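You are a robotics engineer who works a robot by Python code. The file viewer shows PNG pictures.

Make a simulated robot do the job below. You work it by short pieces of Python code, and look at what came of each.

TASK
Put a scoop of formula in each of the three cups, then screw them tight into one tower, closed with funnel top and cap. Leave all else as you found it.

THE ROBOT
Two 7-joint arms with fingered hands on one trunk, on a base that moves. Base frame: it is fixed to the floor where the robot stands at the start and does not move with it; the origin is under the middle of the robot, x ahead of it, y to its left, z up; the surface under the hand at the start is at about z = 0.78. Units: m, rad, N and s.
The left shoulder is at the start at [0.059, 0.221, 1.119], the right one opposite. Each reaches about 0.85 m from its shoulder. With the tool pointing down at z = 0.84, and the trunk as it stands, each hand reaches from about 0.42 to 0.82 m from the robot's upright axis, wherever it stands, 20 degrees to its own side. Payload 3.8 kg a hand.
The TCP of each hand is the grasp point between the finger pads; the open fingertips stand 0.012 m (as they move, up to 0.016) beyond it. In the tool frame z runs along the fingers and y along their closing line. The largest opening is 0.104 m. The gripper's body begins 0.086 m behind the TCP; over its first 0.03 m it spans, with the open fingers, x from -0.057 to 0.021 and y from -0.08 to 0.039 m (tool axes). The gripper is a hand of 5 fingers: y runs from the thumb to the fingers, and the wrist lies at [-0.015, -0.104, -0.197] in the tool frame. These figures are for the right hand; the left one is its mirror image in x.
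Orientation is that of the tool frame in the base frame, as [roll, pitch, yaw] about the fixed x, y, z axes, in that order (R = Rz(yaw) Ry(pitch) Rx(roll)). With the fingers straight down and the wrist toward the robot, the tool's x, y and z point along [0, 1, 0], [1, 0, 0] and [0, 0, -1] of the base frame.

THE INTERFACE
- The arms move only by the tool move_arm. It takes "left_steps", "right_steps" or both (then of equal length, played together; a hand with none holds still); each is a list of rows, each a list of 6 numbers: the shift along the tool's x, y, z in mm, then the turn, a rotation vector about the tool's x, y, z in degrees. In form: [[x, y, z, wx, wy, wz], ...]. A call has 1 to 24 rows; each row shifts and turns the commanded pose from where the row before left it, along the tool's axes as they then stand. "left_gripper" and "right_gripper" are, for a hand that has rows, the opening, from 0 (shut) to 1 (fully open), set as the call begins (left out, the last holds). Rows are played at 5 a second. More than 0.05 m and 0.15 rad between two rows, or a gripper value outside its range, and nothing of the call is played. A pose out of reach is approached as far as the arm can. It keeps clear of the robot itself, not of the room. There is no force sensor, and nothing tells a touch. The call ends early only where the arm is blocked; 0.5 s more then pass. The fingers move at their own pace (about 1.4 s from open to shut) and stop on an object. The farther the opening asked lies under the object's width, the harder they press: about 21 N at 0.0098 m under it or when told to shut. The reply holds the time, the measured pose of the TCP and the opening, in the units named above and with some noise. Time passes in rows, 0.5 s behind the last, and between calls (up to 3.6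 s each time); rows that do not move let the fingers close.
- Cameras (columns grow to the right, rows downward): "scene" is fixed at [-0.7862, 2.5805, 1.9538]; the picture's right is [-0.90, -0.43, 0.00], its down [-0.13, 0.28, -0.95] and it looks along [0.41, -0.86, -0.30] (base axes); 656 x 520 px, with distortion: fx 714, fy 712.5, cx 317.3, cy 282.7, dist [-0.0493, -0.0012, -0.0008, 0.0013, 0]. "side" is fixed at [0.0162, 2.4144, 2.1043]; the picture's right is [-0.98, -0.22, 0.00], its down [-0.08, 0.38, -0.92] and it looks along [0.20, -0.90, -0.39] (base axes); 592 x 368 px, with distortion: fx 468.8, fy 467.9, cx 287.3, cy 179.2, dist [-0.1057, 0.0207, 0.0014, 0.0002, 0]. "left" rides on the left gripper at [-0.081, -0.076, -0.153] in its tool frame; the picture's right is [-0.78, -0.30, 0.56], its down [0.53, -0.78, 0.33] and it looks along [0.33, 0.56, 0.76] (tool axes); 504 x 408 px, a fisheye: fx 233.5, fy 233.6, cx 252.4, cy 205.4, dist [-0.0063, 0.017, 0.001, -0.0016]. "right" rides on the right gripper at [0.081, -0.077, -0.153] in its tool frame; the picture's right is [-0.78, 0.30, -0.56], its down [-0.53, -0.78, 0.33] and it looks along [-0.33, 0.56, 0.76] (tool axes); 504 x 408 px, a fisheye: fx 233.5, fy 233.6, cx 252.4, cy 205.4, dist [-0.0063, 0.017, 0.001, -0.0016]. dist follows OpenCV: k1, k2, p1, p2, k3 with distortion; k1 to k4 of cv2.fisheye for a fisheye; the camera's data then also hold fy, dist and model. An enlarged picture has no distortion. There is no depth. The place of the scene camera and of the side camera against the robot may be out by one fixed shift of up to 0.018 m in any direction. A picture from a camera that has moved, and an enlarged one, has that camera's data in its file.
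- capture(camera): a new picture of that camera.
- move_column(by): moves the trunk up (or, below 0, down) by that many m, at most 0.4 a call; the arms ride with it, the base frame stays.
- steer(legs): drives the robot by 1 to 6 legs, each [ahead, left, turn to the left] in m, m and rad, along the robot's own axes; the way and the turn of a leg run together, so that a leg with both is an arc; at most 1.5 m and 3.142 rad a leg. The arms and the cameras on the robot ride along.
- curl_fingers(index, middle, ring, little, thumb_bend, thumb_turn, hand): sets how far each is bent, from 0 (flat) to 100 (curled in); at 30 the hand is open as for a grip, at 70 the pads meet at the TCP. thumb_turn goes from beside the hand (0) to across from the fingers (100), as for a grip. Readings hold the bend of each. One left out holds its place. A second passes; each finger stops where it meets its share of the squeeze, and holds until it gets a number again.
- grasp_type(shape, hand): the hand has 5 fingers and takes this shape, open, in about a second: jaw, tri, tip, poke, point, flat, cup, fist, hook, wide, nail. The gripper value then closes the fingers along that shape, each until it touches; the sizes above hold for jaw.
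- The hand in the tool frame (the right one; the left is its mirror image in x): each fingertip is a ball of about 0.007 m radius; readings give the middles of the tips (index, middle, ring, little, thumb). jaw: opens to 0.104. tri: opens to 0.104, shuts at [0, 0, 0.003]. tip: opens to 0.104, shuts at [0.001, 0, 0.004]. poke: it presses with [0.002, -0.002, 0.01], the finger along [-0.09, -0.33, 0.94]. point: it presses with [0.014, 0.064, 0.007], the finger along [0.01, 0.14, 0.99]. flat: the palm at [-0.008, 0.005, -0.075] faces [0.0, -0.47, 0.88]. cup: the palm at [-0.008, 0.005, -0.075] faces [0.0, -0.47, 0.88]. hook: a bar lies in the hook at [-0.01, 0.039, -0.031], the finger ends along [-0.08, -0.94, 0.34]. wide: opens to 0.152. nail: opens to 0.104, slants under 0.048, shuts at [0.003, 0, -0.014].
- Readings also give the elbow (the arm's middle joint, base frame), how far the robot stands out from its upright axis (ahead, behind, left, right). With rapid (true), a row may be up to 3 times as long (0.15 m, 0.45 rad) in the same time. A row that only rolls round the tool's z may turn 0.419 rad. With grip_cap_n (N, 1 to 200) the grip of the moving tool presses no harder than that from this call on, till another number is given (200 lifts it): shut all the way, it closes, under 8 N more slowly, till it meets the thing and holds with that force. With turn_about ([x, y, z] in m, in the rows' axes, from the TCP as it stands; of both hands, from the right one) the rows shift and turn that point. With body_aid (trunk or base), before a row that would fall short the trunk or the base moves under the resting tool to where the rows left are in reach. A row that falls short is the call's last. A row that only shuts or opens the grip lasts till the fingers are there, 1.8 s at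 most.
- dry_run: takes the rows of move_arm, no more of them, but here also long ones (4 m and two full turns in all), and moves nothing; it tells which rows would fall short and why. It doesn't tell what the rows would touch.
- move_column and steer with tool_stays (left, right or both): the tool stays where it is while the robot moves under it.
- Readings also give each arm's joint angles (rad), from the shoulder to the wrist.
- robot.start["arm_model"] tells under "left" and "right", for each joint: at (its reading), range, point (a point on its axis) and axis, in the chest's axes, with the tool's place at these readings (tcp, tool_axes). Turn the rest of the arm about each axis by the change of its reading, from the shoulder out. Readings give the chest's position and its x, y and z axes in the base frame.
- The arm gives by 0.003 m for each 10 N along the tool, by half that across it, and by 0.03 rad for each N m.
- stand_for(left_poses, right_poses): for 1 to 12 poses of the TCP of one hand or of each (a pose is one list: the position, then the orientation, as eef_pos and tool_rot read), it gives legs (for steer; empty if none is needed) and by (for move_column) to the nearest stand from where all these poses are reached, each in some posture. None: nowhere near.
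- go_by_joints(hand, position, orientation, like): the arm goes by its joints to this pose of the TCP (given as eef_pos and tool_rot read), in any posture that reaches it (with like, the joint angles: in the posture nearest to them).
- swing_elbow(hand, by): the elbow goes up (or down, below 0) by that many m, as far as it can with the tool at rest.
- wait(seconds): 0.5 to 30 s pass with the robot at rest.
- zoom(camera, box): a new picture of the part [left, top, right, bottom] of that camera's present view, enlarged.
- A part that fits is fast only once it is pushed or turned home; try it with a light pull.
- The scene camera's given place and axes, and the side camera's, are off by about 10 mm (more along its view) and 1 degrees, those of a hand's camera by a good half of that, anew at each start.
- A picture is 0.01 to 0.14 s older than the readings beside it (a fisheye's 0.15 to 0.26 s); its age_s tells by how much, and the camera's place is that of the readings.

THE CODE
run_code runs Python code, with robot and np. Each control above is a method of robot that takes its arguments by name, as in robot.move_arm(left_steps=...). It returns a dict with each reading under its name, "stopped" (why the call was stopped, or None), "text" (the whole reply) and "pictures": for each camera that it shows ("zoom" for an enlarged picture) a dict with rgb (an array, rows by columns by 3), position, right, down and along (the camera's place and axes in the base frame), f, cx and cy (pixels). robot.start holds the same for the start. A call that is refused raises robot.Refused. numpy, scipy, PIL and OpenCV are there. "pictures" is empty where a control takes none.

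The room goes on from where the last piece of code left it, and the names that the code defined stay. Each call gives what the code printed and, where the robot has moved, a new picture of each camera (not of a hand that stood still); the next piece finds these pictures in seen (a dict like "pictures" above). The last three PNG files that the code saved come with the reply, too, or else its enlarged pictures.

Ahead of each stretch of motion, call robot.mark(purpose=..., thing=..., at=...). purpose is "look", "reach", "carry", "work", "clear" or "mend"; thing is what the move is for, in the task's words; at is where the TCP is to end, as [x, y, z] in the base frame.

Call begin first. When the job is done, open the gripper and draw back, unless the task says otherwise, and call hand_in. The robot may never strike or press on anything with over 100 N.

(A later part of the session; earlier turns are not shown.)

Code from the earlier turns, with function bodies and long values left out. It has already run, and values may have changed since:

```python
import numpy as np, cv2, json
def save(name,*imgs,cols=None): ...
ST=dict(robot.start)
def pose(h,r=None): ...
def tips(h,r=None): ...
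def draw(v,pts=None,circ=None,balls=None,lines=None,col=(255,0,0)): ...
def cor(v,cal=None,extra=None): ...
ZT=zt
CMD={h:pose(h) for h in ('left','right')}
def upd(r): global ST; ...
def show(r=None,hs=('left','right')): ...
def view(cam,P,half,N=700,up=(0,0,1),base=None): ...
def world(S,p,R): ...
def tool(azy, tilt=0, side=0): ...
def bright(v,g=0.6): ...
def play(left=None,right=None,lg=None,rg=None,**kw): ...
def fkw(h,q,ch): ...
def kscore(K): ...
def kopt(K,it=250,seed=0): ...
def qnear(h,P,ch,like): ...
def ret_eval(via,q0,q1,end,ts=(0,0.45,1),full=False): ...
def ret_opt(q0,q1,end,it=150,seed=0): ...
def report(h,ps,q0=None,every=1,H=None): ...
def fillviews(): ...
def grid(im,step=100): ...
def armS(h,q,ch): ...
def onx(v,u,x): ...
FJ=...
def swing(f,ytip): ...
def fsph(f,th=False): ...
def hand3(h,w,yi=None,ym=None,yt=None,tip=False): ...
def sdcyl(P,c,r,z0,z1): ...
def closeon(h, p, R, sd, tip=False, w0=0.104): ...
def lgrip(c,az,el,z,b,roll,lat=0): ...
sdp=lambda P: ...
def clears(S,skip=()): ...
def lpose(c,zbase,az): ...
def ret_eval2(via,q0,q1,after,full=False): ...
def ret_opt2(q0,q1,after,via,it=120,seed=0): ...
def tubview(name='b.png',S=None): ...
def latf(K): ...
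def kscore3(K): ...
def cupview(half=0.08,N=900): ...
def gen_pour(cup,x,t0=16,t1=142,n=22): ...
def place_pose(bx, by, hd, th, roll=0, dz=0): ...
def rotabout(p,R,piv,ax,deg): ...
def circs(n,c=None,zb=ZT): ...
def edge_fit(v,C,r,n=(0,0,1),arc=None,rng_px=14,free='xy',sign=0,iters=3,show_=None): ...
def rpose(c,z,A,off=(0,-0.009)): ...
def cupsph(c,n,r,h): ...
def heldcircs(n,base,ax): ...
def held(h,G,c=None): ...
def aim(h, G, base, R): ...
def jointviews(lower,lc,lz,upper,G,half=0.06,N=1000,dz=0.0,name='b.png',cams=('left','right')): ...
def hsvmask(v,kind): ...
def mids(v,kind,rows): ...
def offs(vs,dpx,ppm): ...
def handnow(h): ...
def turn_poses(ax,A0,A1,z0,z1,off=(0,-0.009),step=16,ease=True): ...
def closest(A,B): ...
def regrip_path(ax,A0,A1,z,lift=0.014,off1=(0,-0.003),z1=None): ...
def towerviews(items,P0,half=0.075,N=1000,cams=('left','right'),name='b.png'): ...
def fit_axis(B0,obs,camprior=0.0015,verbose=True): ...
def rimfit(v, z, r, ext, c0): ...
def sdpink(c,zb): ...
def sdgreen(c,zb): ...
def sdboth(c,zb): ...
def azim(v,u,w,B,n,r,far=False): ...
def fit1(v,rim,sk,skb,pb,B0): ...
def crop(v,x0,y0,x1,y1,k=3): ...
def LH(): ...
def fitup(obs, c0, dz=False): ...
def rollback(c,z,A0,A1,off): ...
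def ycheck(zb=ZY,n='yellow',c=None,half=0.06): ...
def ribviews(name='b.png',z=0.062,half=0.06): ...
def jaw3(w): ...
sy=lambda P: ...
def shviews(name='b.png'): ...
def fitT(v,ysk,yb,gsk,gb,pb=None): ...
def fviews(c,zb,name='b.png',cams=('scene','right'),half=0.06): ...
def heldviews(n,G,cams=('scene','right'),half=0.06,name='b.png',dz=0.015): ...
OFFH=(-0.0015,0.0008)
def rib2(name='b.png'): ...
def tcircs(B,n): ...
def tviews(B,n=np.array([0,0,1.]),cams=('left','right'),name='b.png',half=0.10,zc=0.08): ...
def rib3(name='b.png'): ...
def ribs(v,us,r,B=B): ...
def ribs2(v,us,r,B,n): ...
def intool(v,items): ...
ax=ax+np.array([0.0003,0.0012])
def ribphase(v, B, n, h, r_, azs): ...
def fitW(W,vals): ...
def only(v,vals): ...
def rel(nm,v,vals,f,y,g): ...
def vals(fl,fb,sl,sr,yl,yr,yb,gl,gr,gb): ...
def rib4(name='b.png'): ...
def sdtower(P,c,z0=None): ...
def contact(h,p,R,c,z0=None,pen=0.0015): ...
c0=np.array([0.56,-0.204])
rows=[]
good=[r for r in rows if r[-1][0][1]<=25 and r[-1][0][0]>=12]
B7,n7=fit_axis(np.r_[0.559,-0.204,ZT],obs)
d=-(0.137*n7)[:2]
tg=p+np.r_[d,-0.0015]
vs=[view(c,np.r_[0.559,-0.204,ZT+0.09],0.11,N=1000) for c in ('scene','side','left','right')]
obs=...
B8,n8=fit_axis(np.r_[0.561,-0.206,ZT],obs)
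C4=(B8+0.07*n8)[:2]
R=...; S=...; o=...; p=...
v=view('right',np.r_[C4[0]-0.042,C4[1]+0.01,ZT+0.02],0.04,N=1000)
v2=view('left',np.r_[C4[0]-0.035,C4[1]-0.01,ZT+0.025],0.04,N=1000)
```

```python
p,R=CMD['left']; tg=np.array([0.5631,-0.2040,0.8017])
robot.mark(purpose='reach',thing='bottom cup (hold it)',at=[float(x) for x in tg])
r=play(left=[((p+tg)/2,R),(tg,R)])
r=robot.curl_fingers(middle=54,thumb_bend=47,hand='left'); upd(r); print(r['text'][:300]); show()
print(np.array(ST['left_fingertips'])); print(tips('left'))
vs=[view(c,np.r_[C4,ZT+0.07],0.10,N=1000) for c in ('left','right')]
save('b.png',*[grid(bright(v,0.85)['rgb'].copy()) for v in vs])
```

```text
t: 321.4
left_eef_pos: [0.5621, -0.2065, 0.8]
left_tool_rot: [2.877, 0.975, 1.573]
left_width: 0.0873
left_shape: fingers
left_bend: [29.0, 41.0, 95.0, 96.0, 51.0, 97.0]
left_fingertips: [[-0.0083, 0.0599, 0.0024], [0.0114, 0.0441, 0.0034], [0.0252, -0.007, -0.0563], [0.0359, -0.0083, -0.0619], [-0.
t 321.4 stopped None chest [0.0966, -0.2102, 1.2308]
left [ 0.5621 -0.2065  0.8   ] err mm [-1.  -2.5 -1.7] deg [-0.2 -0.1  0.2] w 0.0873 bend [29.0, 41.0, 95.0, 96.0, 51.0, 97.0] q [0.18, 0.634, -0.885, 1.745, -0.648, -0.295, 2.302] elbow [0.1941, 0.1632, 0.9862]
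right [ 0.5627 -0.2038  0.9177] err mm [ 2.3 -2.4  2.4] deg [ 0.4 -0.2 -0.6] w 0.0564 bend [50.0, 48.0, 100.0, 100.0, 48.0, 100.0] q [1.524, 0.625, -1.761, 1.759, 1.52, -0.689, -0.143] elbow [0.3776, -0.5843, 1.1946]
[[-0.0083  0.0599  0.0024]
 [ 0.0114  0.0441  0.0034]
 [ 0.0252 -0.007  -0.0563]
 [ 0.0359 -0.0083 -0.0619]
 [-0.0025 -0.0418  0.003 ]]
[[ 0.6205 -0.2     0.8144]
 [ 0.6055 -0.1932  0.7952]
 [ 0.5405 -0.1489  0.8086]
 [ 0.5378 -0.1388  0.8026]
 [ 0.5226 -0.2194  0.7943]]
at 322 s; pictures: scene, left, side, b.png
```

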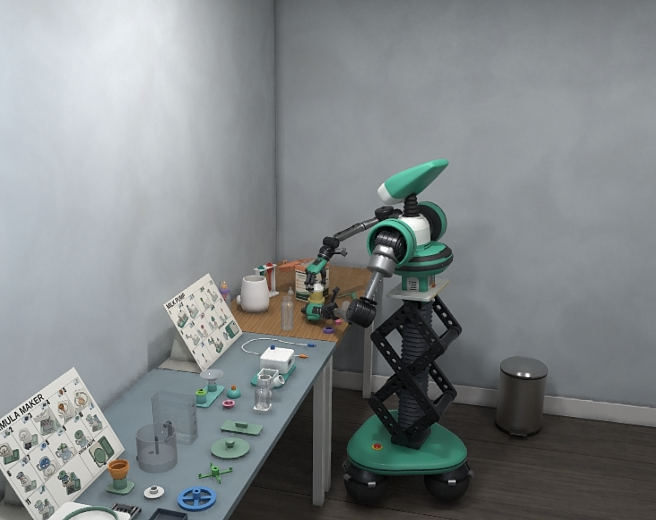

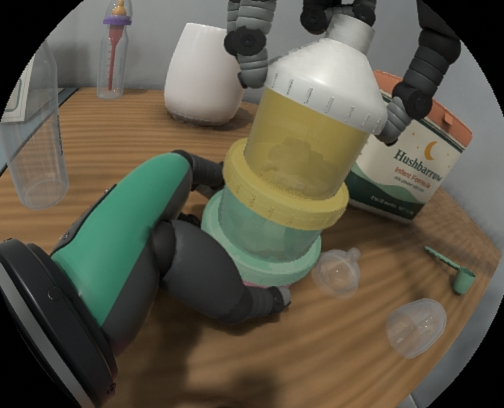

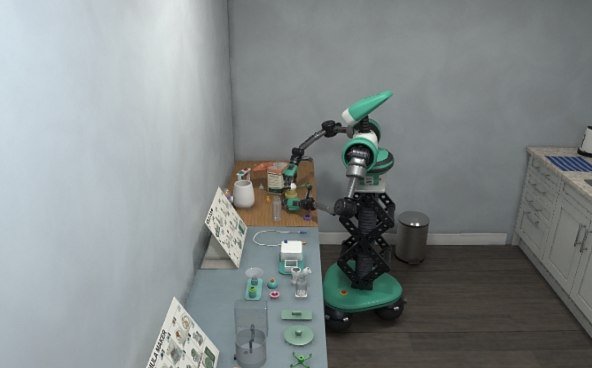

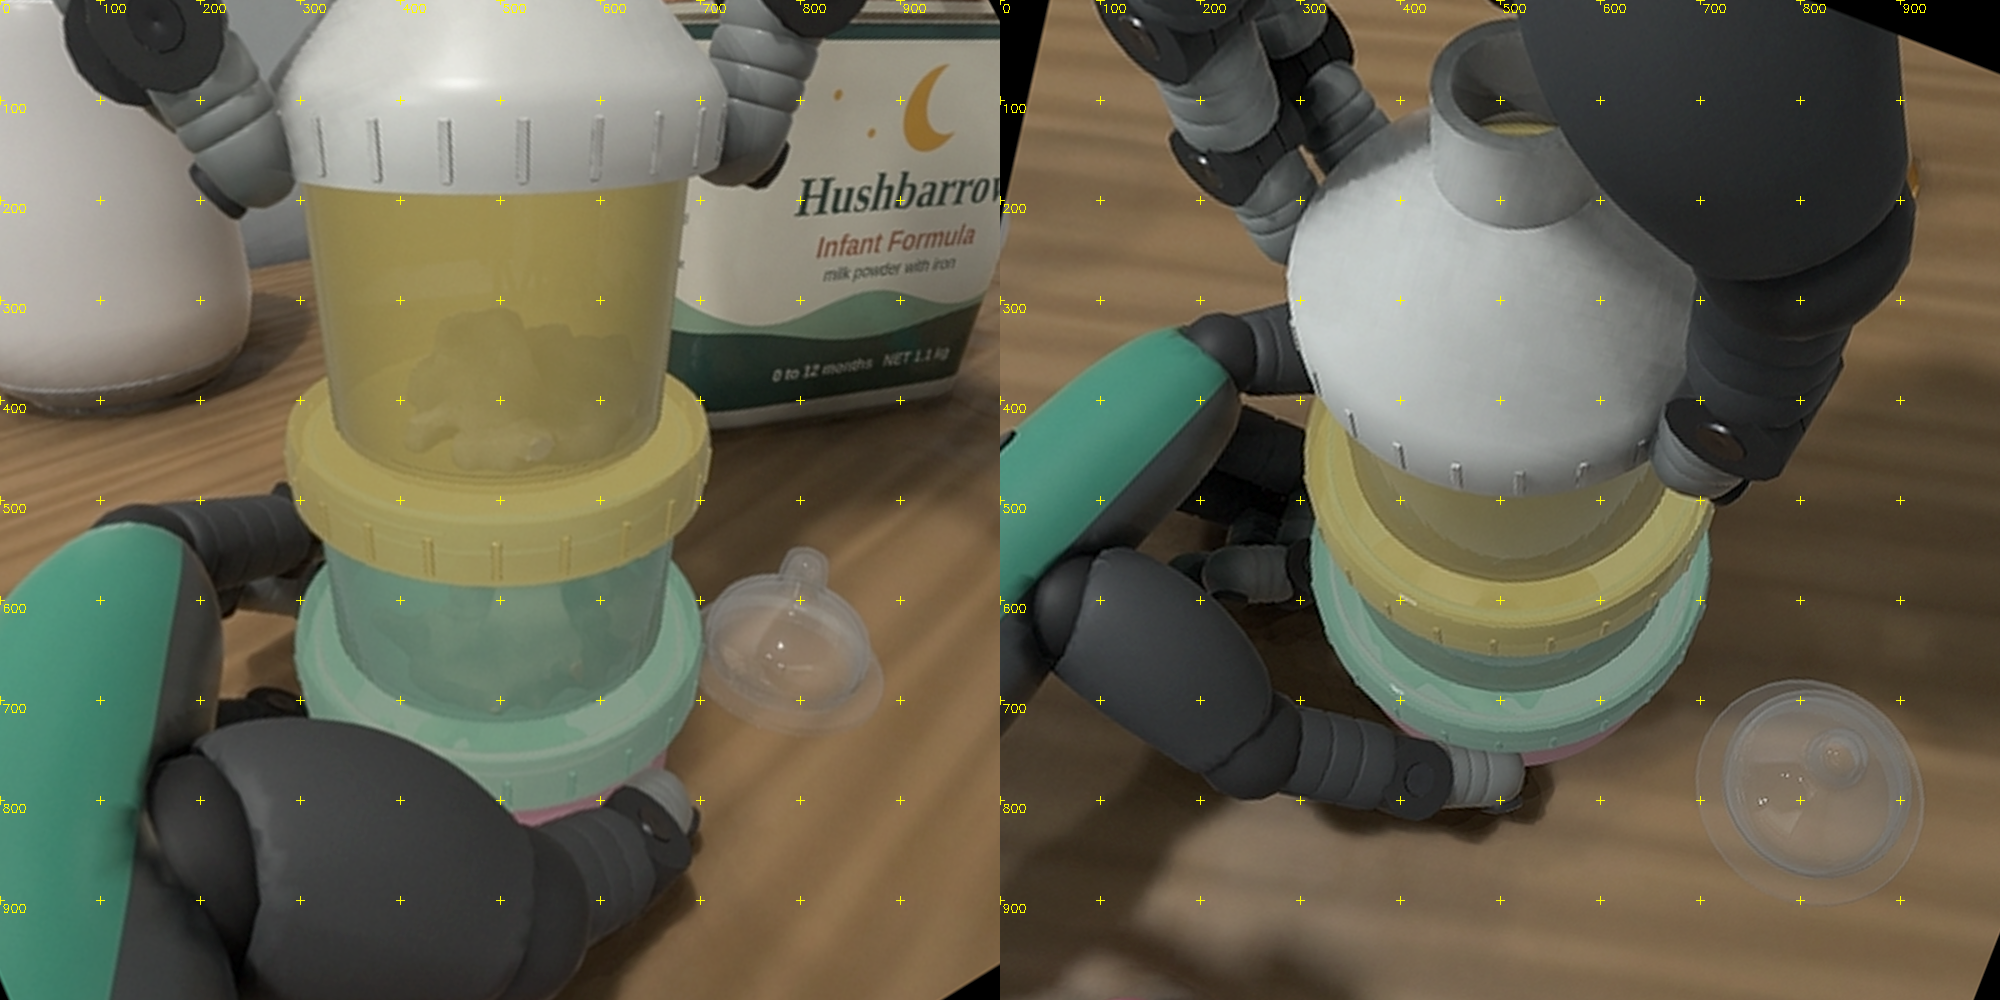

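```python
r=robot.curl_fingers(thumb_bend=64,hand='left'); upd(r); show()
print(np.array(ST['left_fingertips'])); print(tips('left'))
vs=[view(c,np.r_[C4,ZT+0.07],0.10,N=1000) for c in ('left','right')]
save('b.png',*[grid(bright(v,0.85)['rgb'].copy()) for v in vs])
```

```text
t 322.9 stopped None chest [0.0969, -0.21, 1.2308]
left [ 0.5619 -0.2035  0.8024] err mm [-1.2  0.5  0.7] deg [-0.1 -0.   0.2] w 0.0871 bend [30.0, 41.0, 95.0, 96.0, 37.0, 98.0] q [0.188, 0.642, -0.894, 1.747, -0.632, -0.295, 2.302] elbow [0.1948, 0.1653, 0.9872]
right [ 0.5626 -0.2038  0.9172] err mm [ 2.2 -2.4  1.9] deg [ 0.4 -0.2 -0.5] w 0.0564 bend [50.0, 48.0, 100.0, 100.0, 48.0, 100.0] q [1.524, 0.625, -1.761, 1.759, 1.522, -0.689, -0.147] elbow [0.3776, -0.5843, 1.1946]
[[-0.0074  0.0579  0.0033]
 [ 0.0114  0.0441  0.0034]
 [ 0.0252 -0.007  -0.0563]
 [ 0.0359 -0.0083 -0.0619]
 [-0.002  -0.0427  0.0045]]
[[ 0.6187 -0.1977  0.8152]
 [ 0.6053 -0.1902  0.7975]
 [ 0.5403 -0.146   0.8112]
 [ 0.5376 -0.1357  0.8052]
 [ 0.5219 -0.2175  0.7954]]
at 323 s; pictures: scene, side, b.png
```

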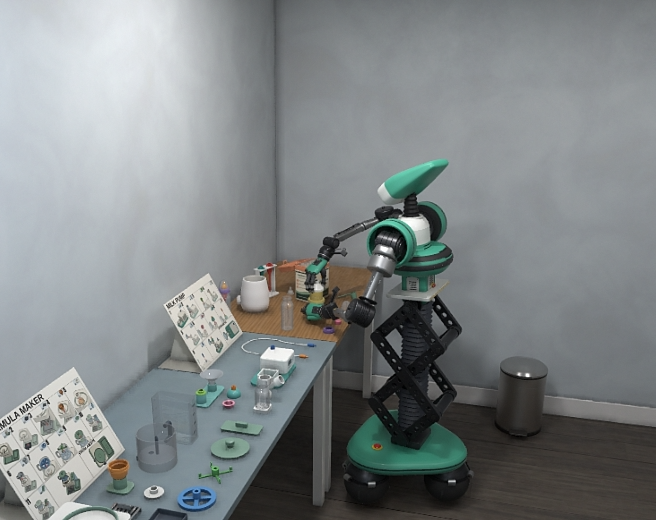

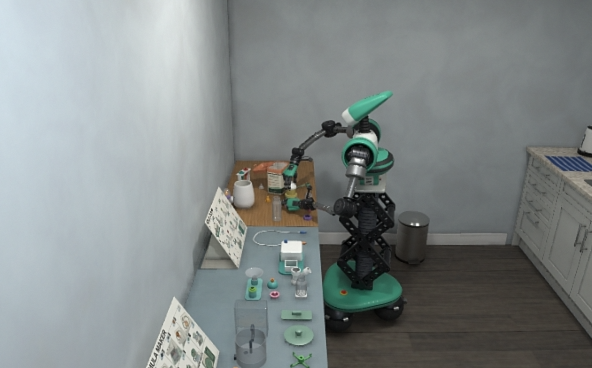

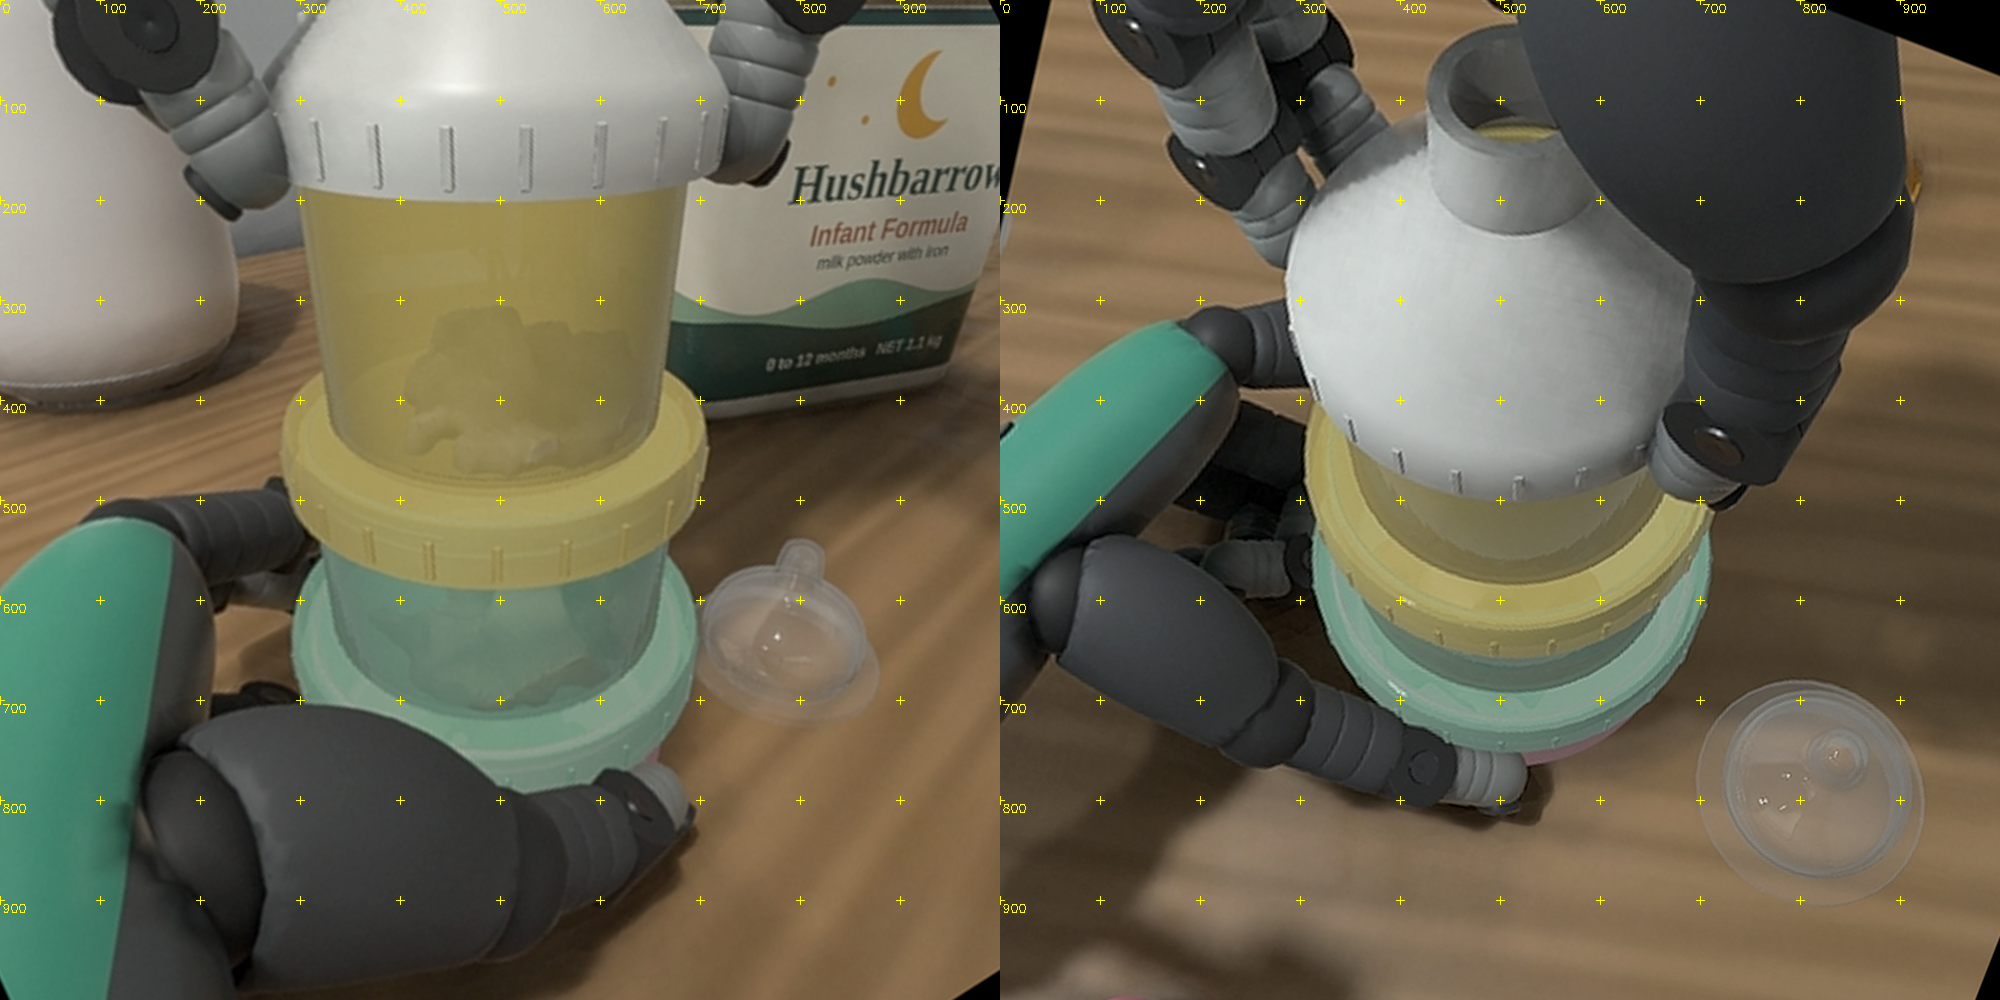

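```python
ax=np.array([0.5620,-0.2012])
p,R=CMD['right']; pe,Re=rpose(ax,0.9297,102,OFFH)
robot.mark(purpose='reach',thing='funnel top (grip the upper edge of its skirt)',at=[float(x) for x in pe])
a=[(p+[0,0,0.002],R),(p+[0,0,0.003],R),(p+(pe-p)*0.5,tool(77)),(p+(pe-p)*0.85,tool(85)),(pe,tool(93)),(pe,tool(99)),(pe,Re)]
r=play(right=a,rg=0.72); show()
print(tips('right'))
vs=[view(c,np.r_[C4,ZT+0.145],0.06,N=1000) for c in ('scene','side','left','right')]
T=tips('right')
save('a.png',*[grid(draw(cor(bright(v,0.85)),balls=[(t,0.007) for t in T[[0,1,4]]],circ=[(np.r_[C4,0.9125],0.0342),(np.r_[C4,0.922],0.0342),(np.r_[C4,0.958],0.0111)])) for v in vs[:2]])
save('b.png',*[grid(draw(cor(bright(v,0.85)),balls=[(t,0.007) for t in T[[0,1,4]]],circ=[(np.r_[C4,0.9125],0.0342),(np.r_[C4,0.922],0.0342),(np.r_[C4,0.958],0.0111)])) for v in vs[2:]])
```

```text
t 324.9 stopped None chest [0.0983, -0.2091, 1.2309]
left [ 0.5621 -0.2036  0.8023] err mm [-1.   0.4  0.6] deg [-0.1  0.   0.2] w 0.087 bend [30.0, 41.0, 95.0, 96.0, 37.0, 98.0] q [0.185, 0.637, -0.89, 1.747, -0.637, -0.297, 2.302] elbow [0.1905, 0.1657, 0.9835]
right [ 0.5624 -0.2059  0.9299] err mm [ 1.7 -3.6  0.2] deg [ 0.1 -0.1 -0.2] w 0.0749 bend [41.0, 41.0, 95.0, 96.0, 41.0, 99.0] q [1.44, 0.522, -1.602, 1.51, 1.941, -1.016, -0.986] elbow [0.3924, -0.5569, 1.1749]
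[[ 0.5445 -0.164   0.9261]
 [ 0.5622 -0.1606  0.9258]
 [ 0.5879 -0.2083  0.9846]
 [ 0.5995 -0.2063  0.9915]
 [ 0.5726 -0.25    0.927 ]]
at 325 s; pictures: scene, right, side, a.png, b.png
```

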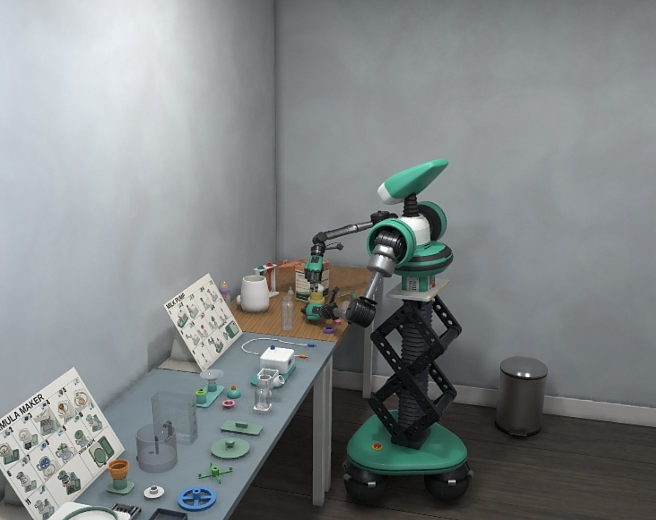

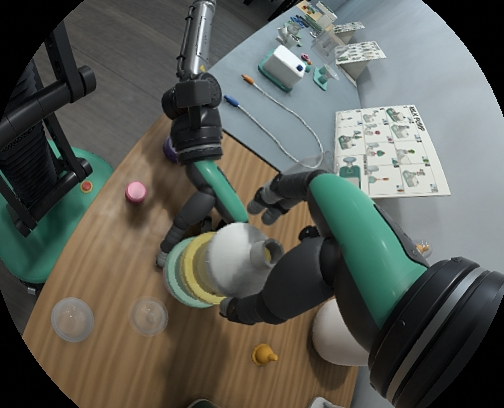

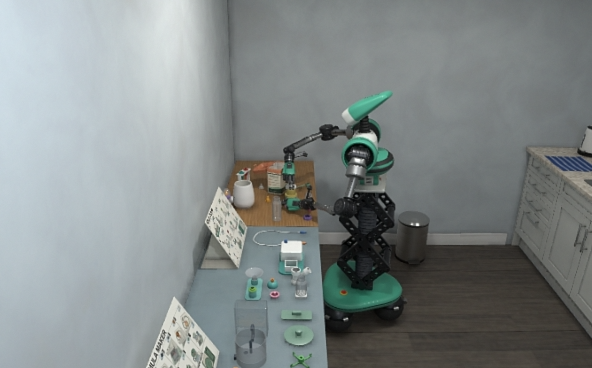

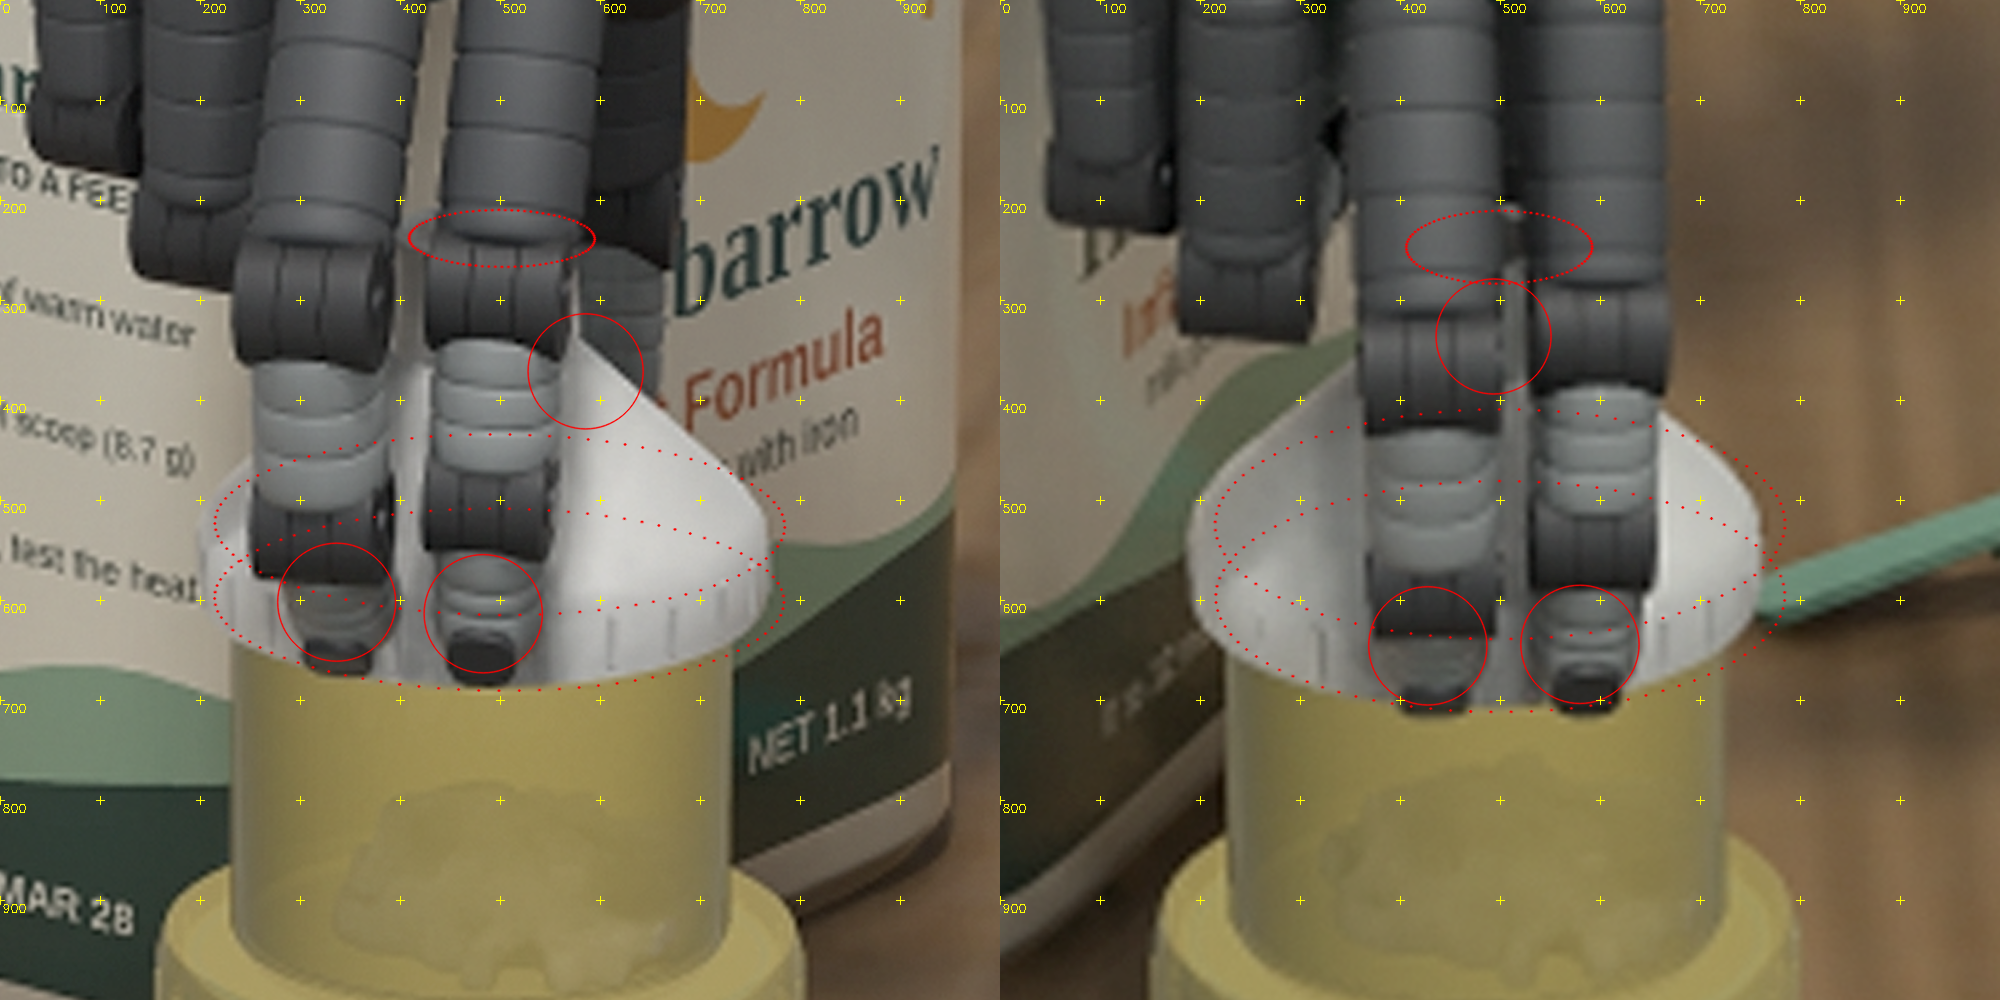

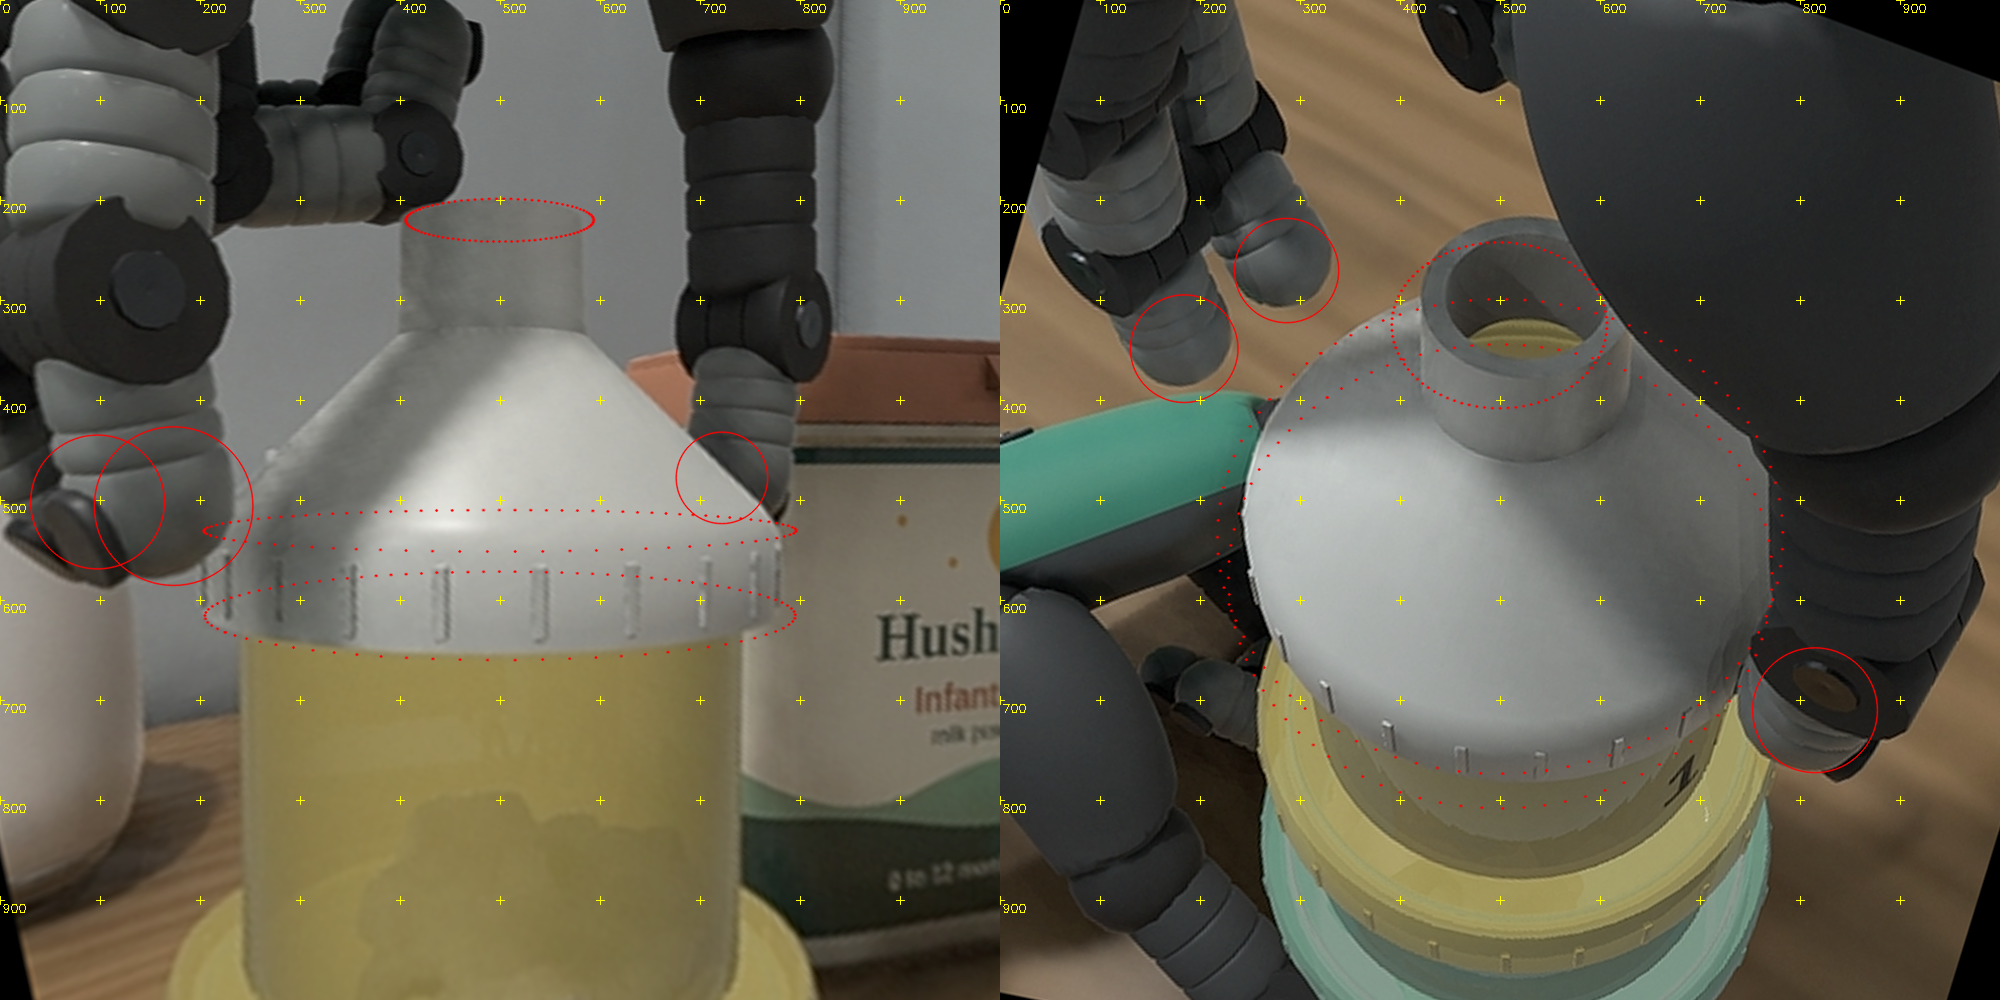

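```python
p,R=CMD['right']; p1=np.array([p[0]+0.001,p[1],0.9285]); p2=np.array([p[0]-0.001,p[1]+0.0005,0.9195])
robot.mark(purpose='work',thing='cups (screw tight)',at=[float(x) for x in p2])
r=play(right=[(p1,R)]*3+[(p1+(p2-p1)*k,R) for k in (0.2,0.5,0.8,1.0)],rg=0.44); show()
print(np.array(ST['right_fingertips'])); print(tips('right'))
OFE=(-0.0025,-0.0005); ax=(p2+R@np.r_[OFE,0])[:2]
def rib4(name='b.png'):
    vs=[view('left',np.r_[C4,ZT+0.105],0.062,N=1000),view('right',np.r_[C4,ZT+0.075],0.064,N=1000)]
    save(name,*[grid(bright(v,0.9)['rgb'].copy()) for v in vs]); return vs
Z_0=rib4('b.png')
def low(name='a.png'):
    vs=[view('left',np.r_[C4[0]-0.035,C4[1]-0.01,ZT+0.03],0.04,N=1000),view('left',np.r_[C4,ZT+0.145],0.05,N=1000)]
    save(name,*[grid(bright(v,0.75)['rgb'].copy()) for v in vs]); return vs
L_0=low()
```

```text
t 326.7 stopped None chest [0.097, -0.2101, 1.2316]
left [ 0.5617 -0.2034  0.8023] err mm [-1.4  0.6  0.6] deg [-0.1 -0.1  0.2] w 0.087 bend [29.0, 41.0, 95.0, 96.0, 37.0, 98.0] q [0.183, 0.637, -0.888, 1.745, -0.639, -0.295, 2.302] elbow [0.1954, 0.1641, 0.9842]
right [ 0.5609 -0.2045  0.9265] err mm [ 1.2 -2.7  7. ] deg [ 0.2 -0.4 -0.5] w 0.059 bend [50.0, 49.0, 97.0, 98.0, 46.0, 100.0] q [1.433, 0.52, -1.602, 1.508, 1.932, -1.007, -0.984] elbow [0.3929, -0.5585, 1.1758]
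[[ 0.0091  0.0323  0.0042]
 [-0.0086  0.0341  0.0026]
 [-0.0249 -0.0053 -0.0593]
 [-0.0366 -0.0081 -0.0646]
 [-0.0013 -0.0416  0.0027]]
[[ 0.5456 -0.1746  0.9223]
 [ 0.5625 -0.1694  0.924 ]
 [ 0.586  -0.205   0.986 ]
 [ 0.598  -0.2054  0.9913]
 [ 0.5705 -0.245   0.9237]]
at 327 s; pictures: scene, right, side, b.png, a.png
```

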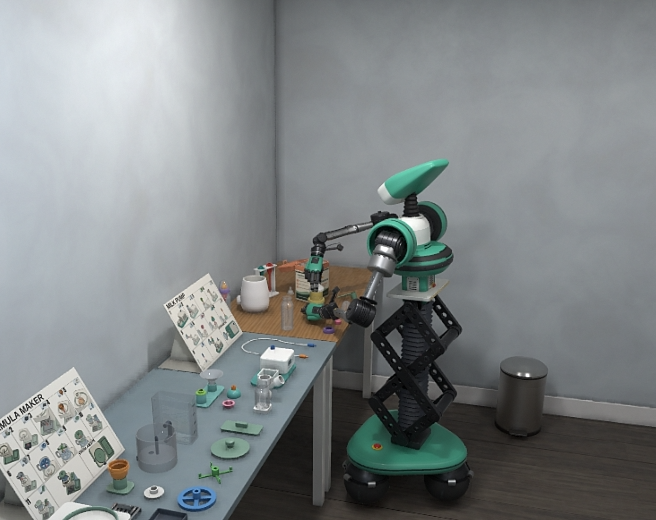

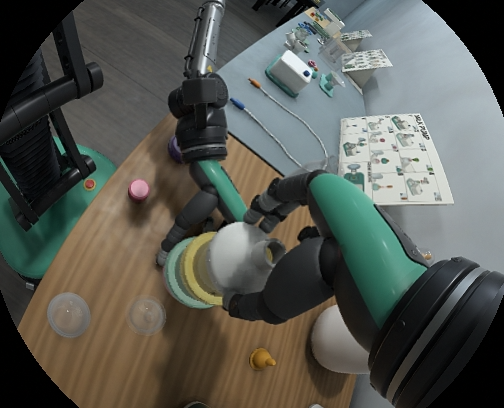

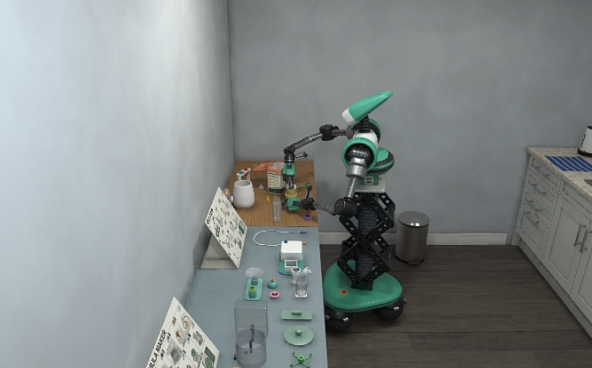

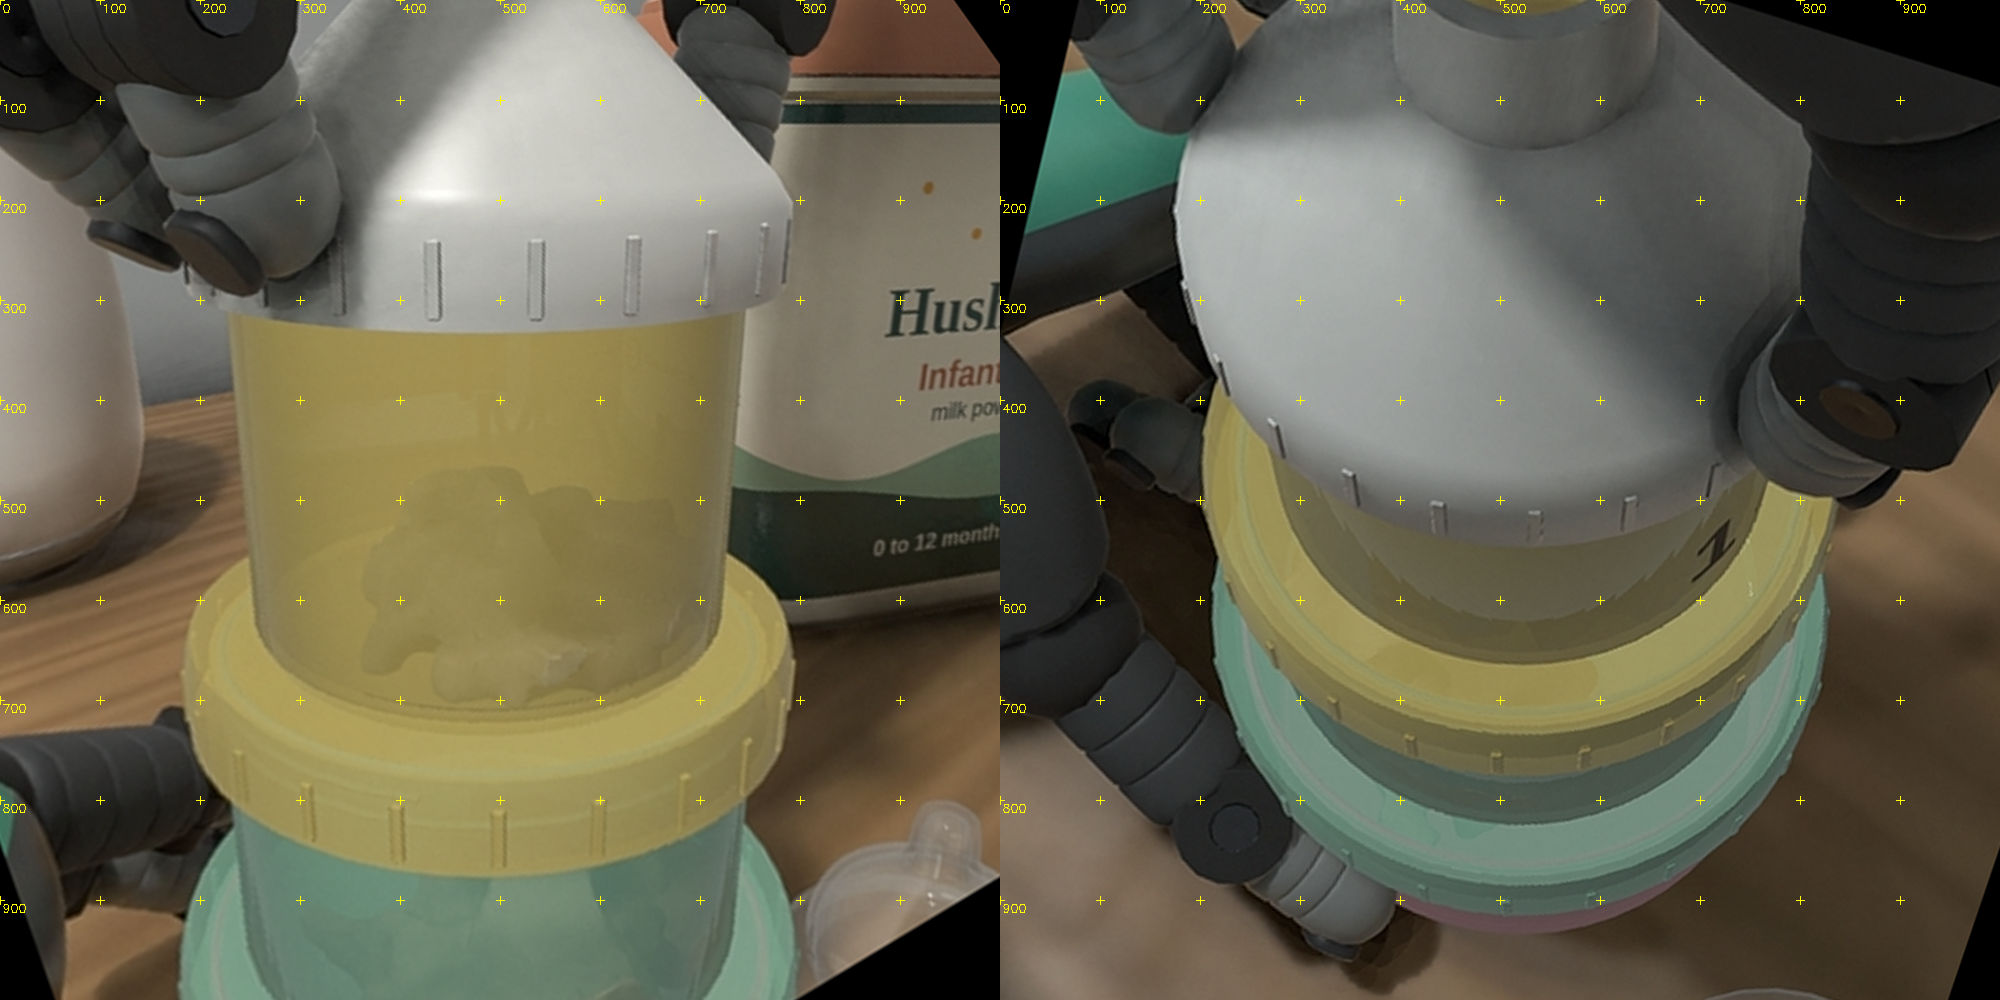

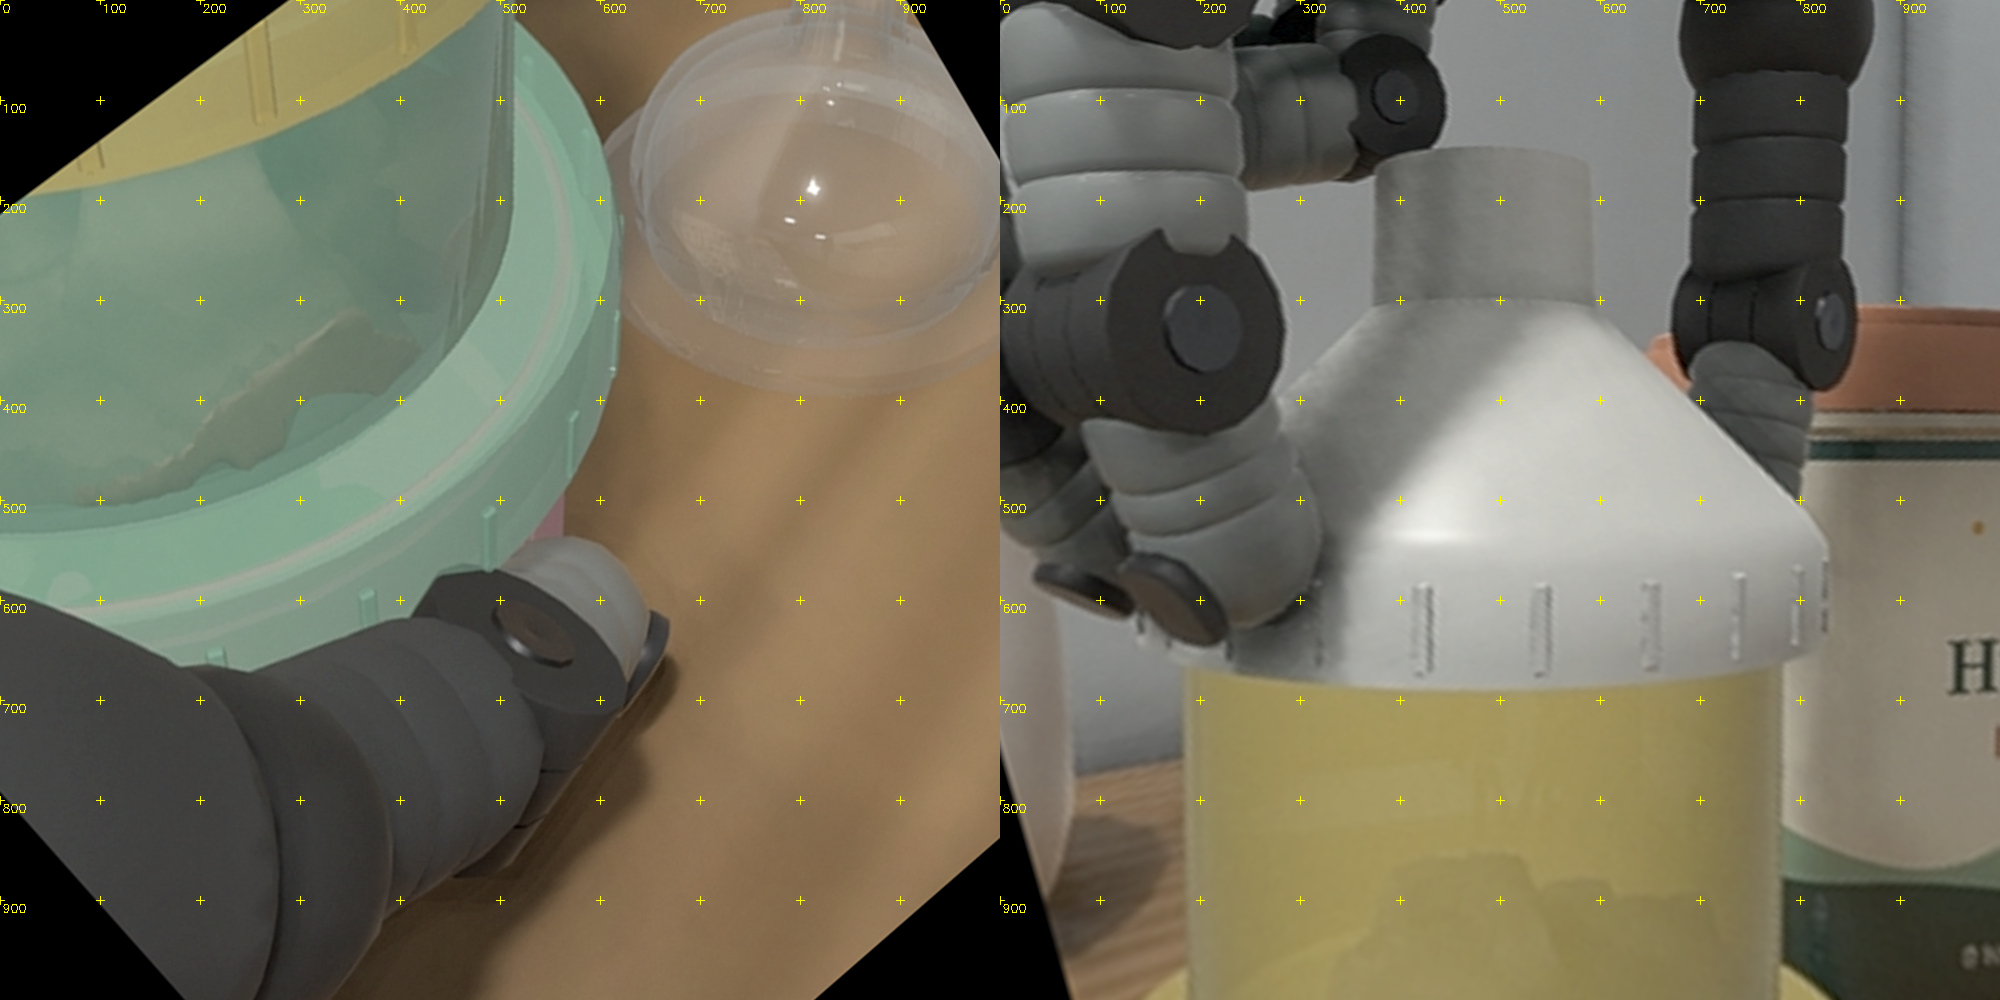

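```python
OFE=(-0.002,-0.003); p2,R=CMD['right']; ax=(p2+R@np.r_[OFE,0])[:2]
ps=turn_poses(ax,102,82,0.9195,0.9185,OFE,step=4)
robot.mark(purpose='work',thing='cups (screw tight)',at=[float(x) for x in ps[-1][0]])
r=play(right=ps); show()
print(np.array(ST['right_fingertips'])); print(tips('left'))
Z_1=rib4('b.png'); L_1=low()
```

```text
t 328.5 stopped None chest [0.0974, -0.2093, 1.2318]
left [ 0.5603 -0.2047  0.8007] err mm [-2.8 -0.7 -1. ] deg [-0.1  0.2 -0.2] w 0.087 bend [30.0, 41.0, 95.0, 96.0, 37.0, 98.0] q [0.192, 0.644, -0.895, 1.744, -0.63, -0.286, 2.302] elbow [0.1928, 0.168, 0.9876]
right [ 0.5622 -0.204   0.9213] err mm [ 1.5 -2.9  2.8] deg [ 0.1 -0.3  0.6] w 0.0599 bend [49.0, 48.0, 98.0, 99.0, 46.0, 100.0] q [1.501, 0.595, -1.719, 1.667, 1.747, -0.77, -0.527] elbow [0.3842, -0.5769, 1.1914]
[[ 0.0085  0.0343  0.0037]
 [-0.0089  0.0354  0.0043]
 [-0.0246 -0.006  -0.06  ]
 [-0.0364 -0.0067 -0.066 ]
 [-0.0013 -0.0416  0.0034]]
[[ 0.6185 -0.1994  0.8152]
 [ 0.6055 -0.192   0.7954]
 [ 0.5392 -0.147   0.8095]
 [ 0.5365 -0.1368  0.8035]
 [ 0.5216 -0.2184  0.7937]]
at 329 s; pictures: scene, right, side, b.png, a.png
```

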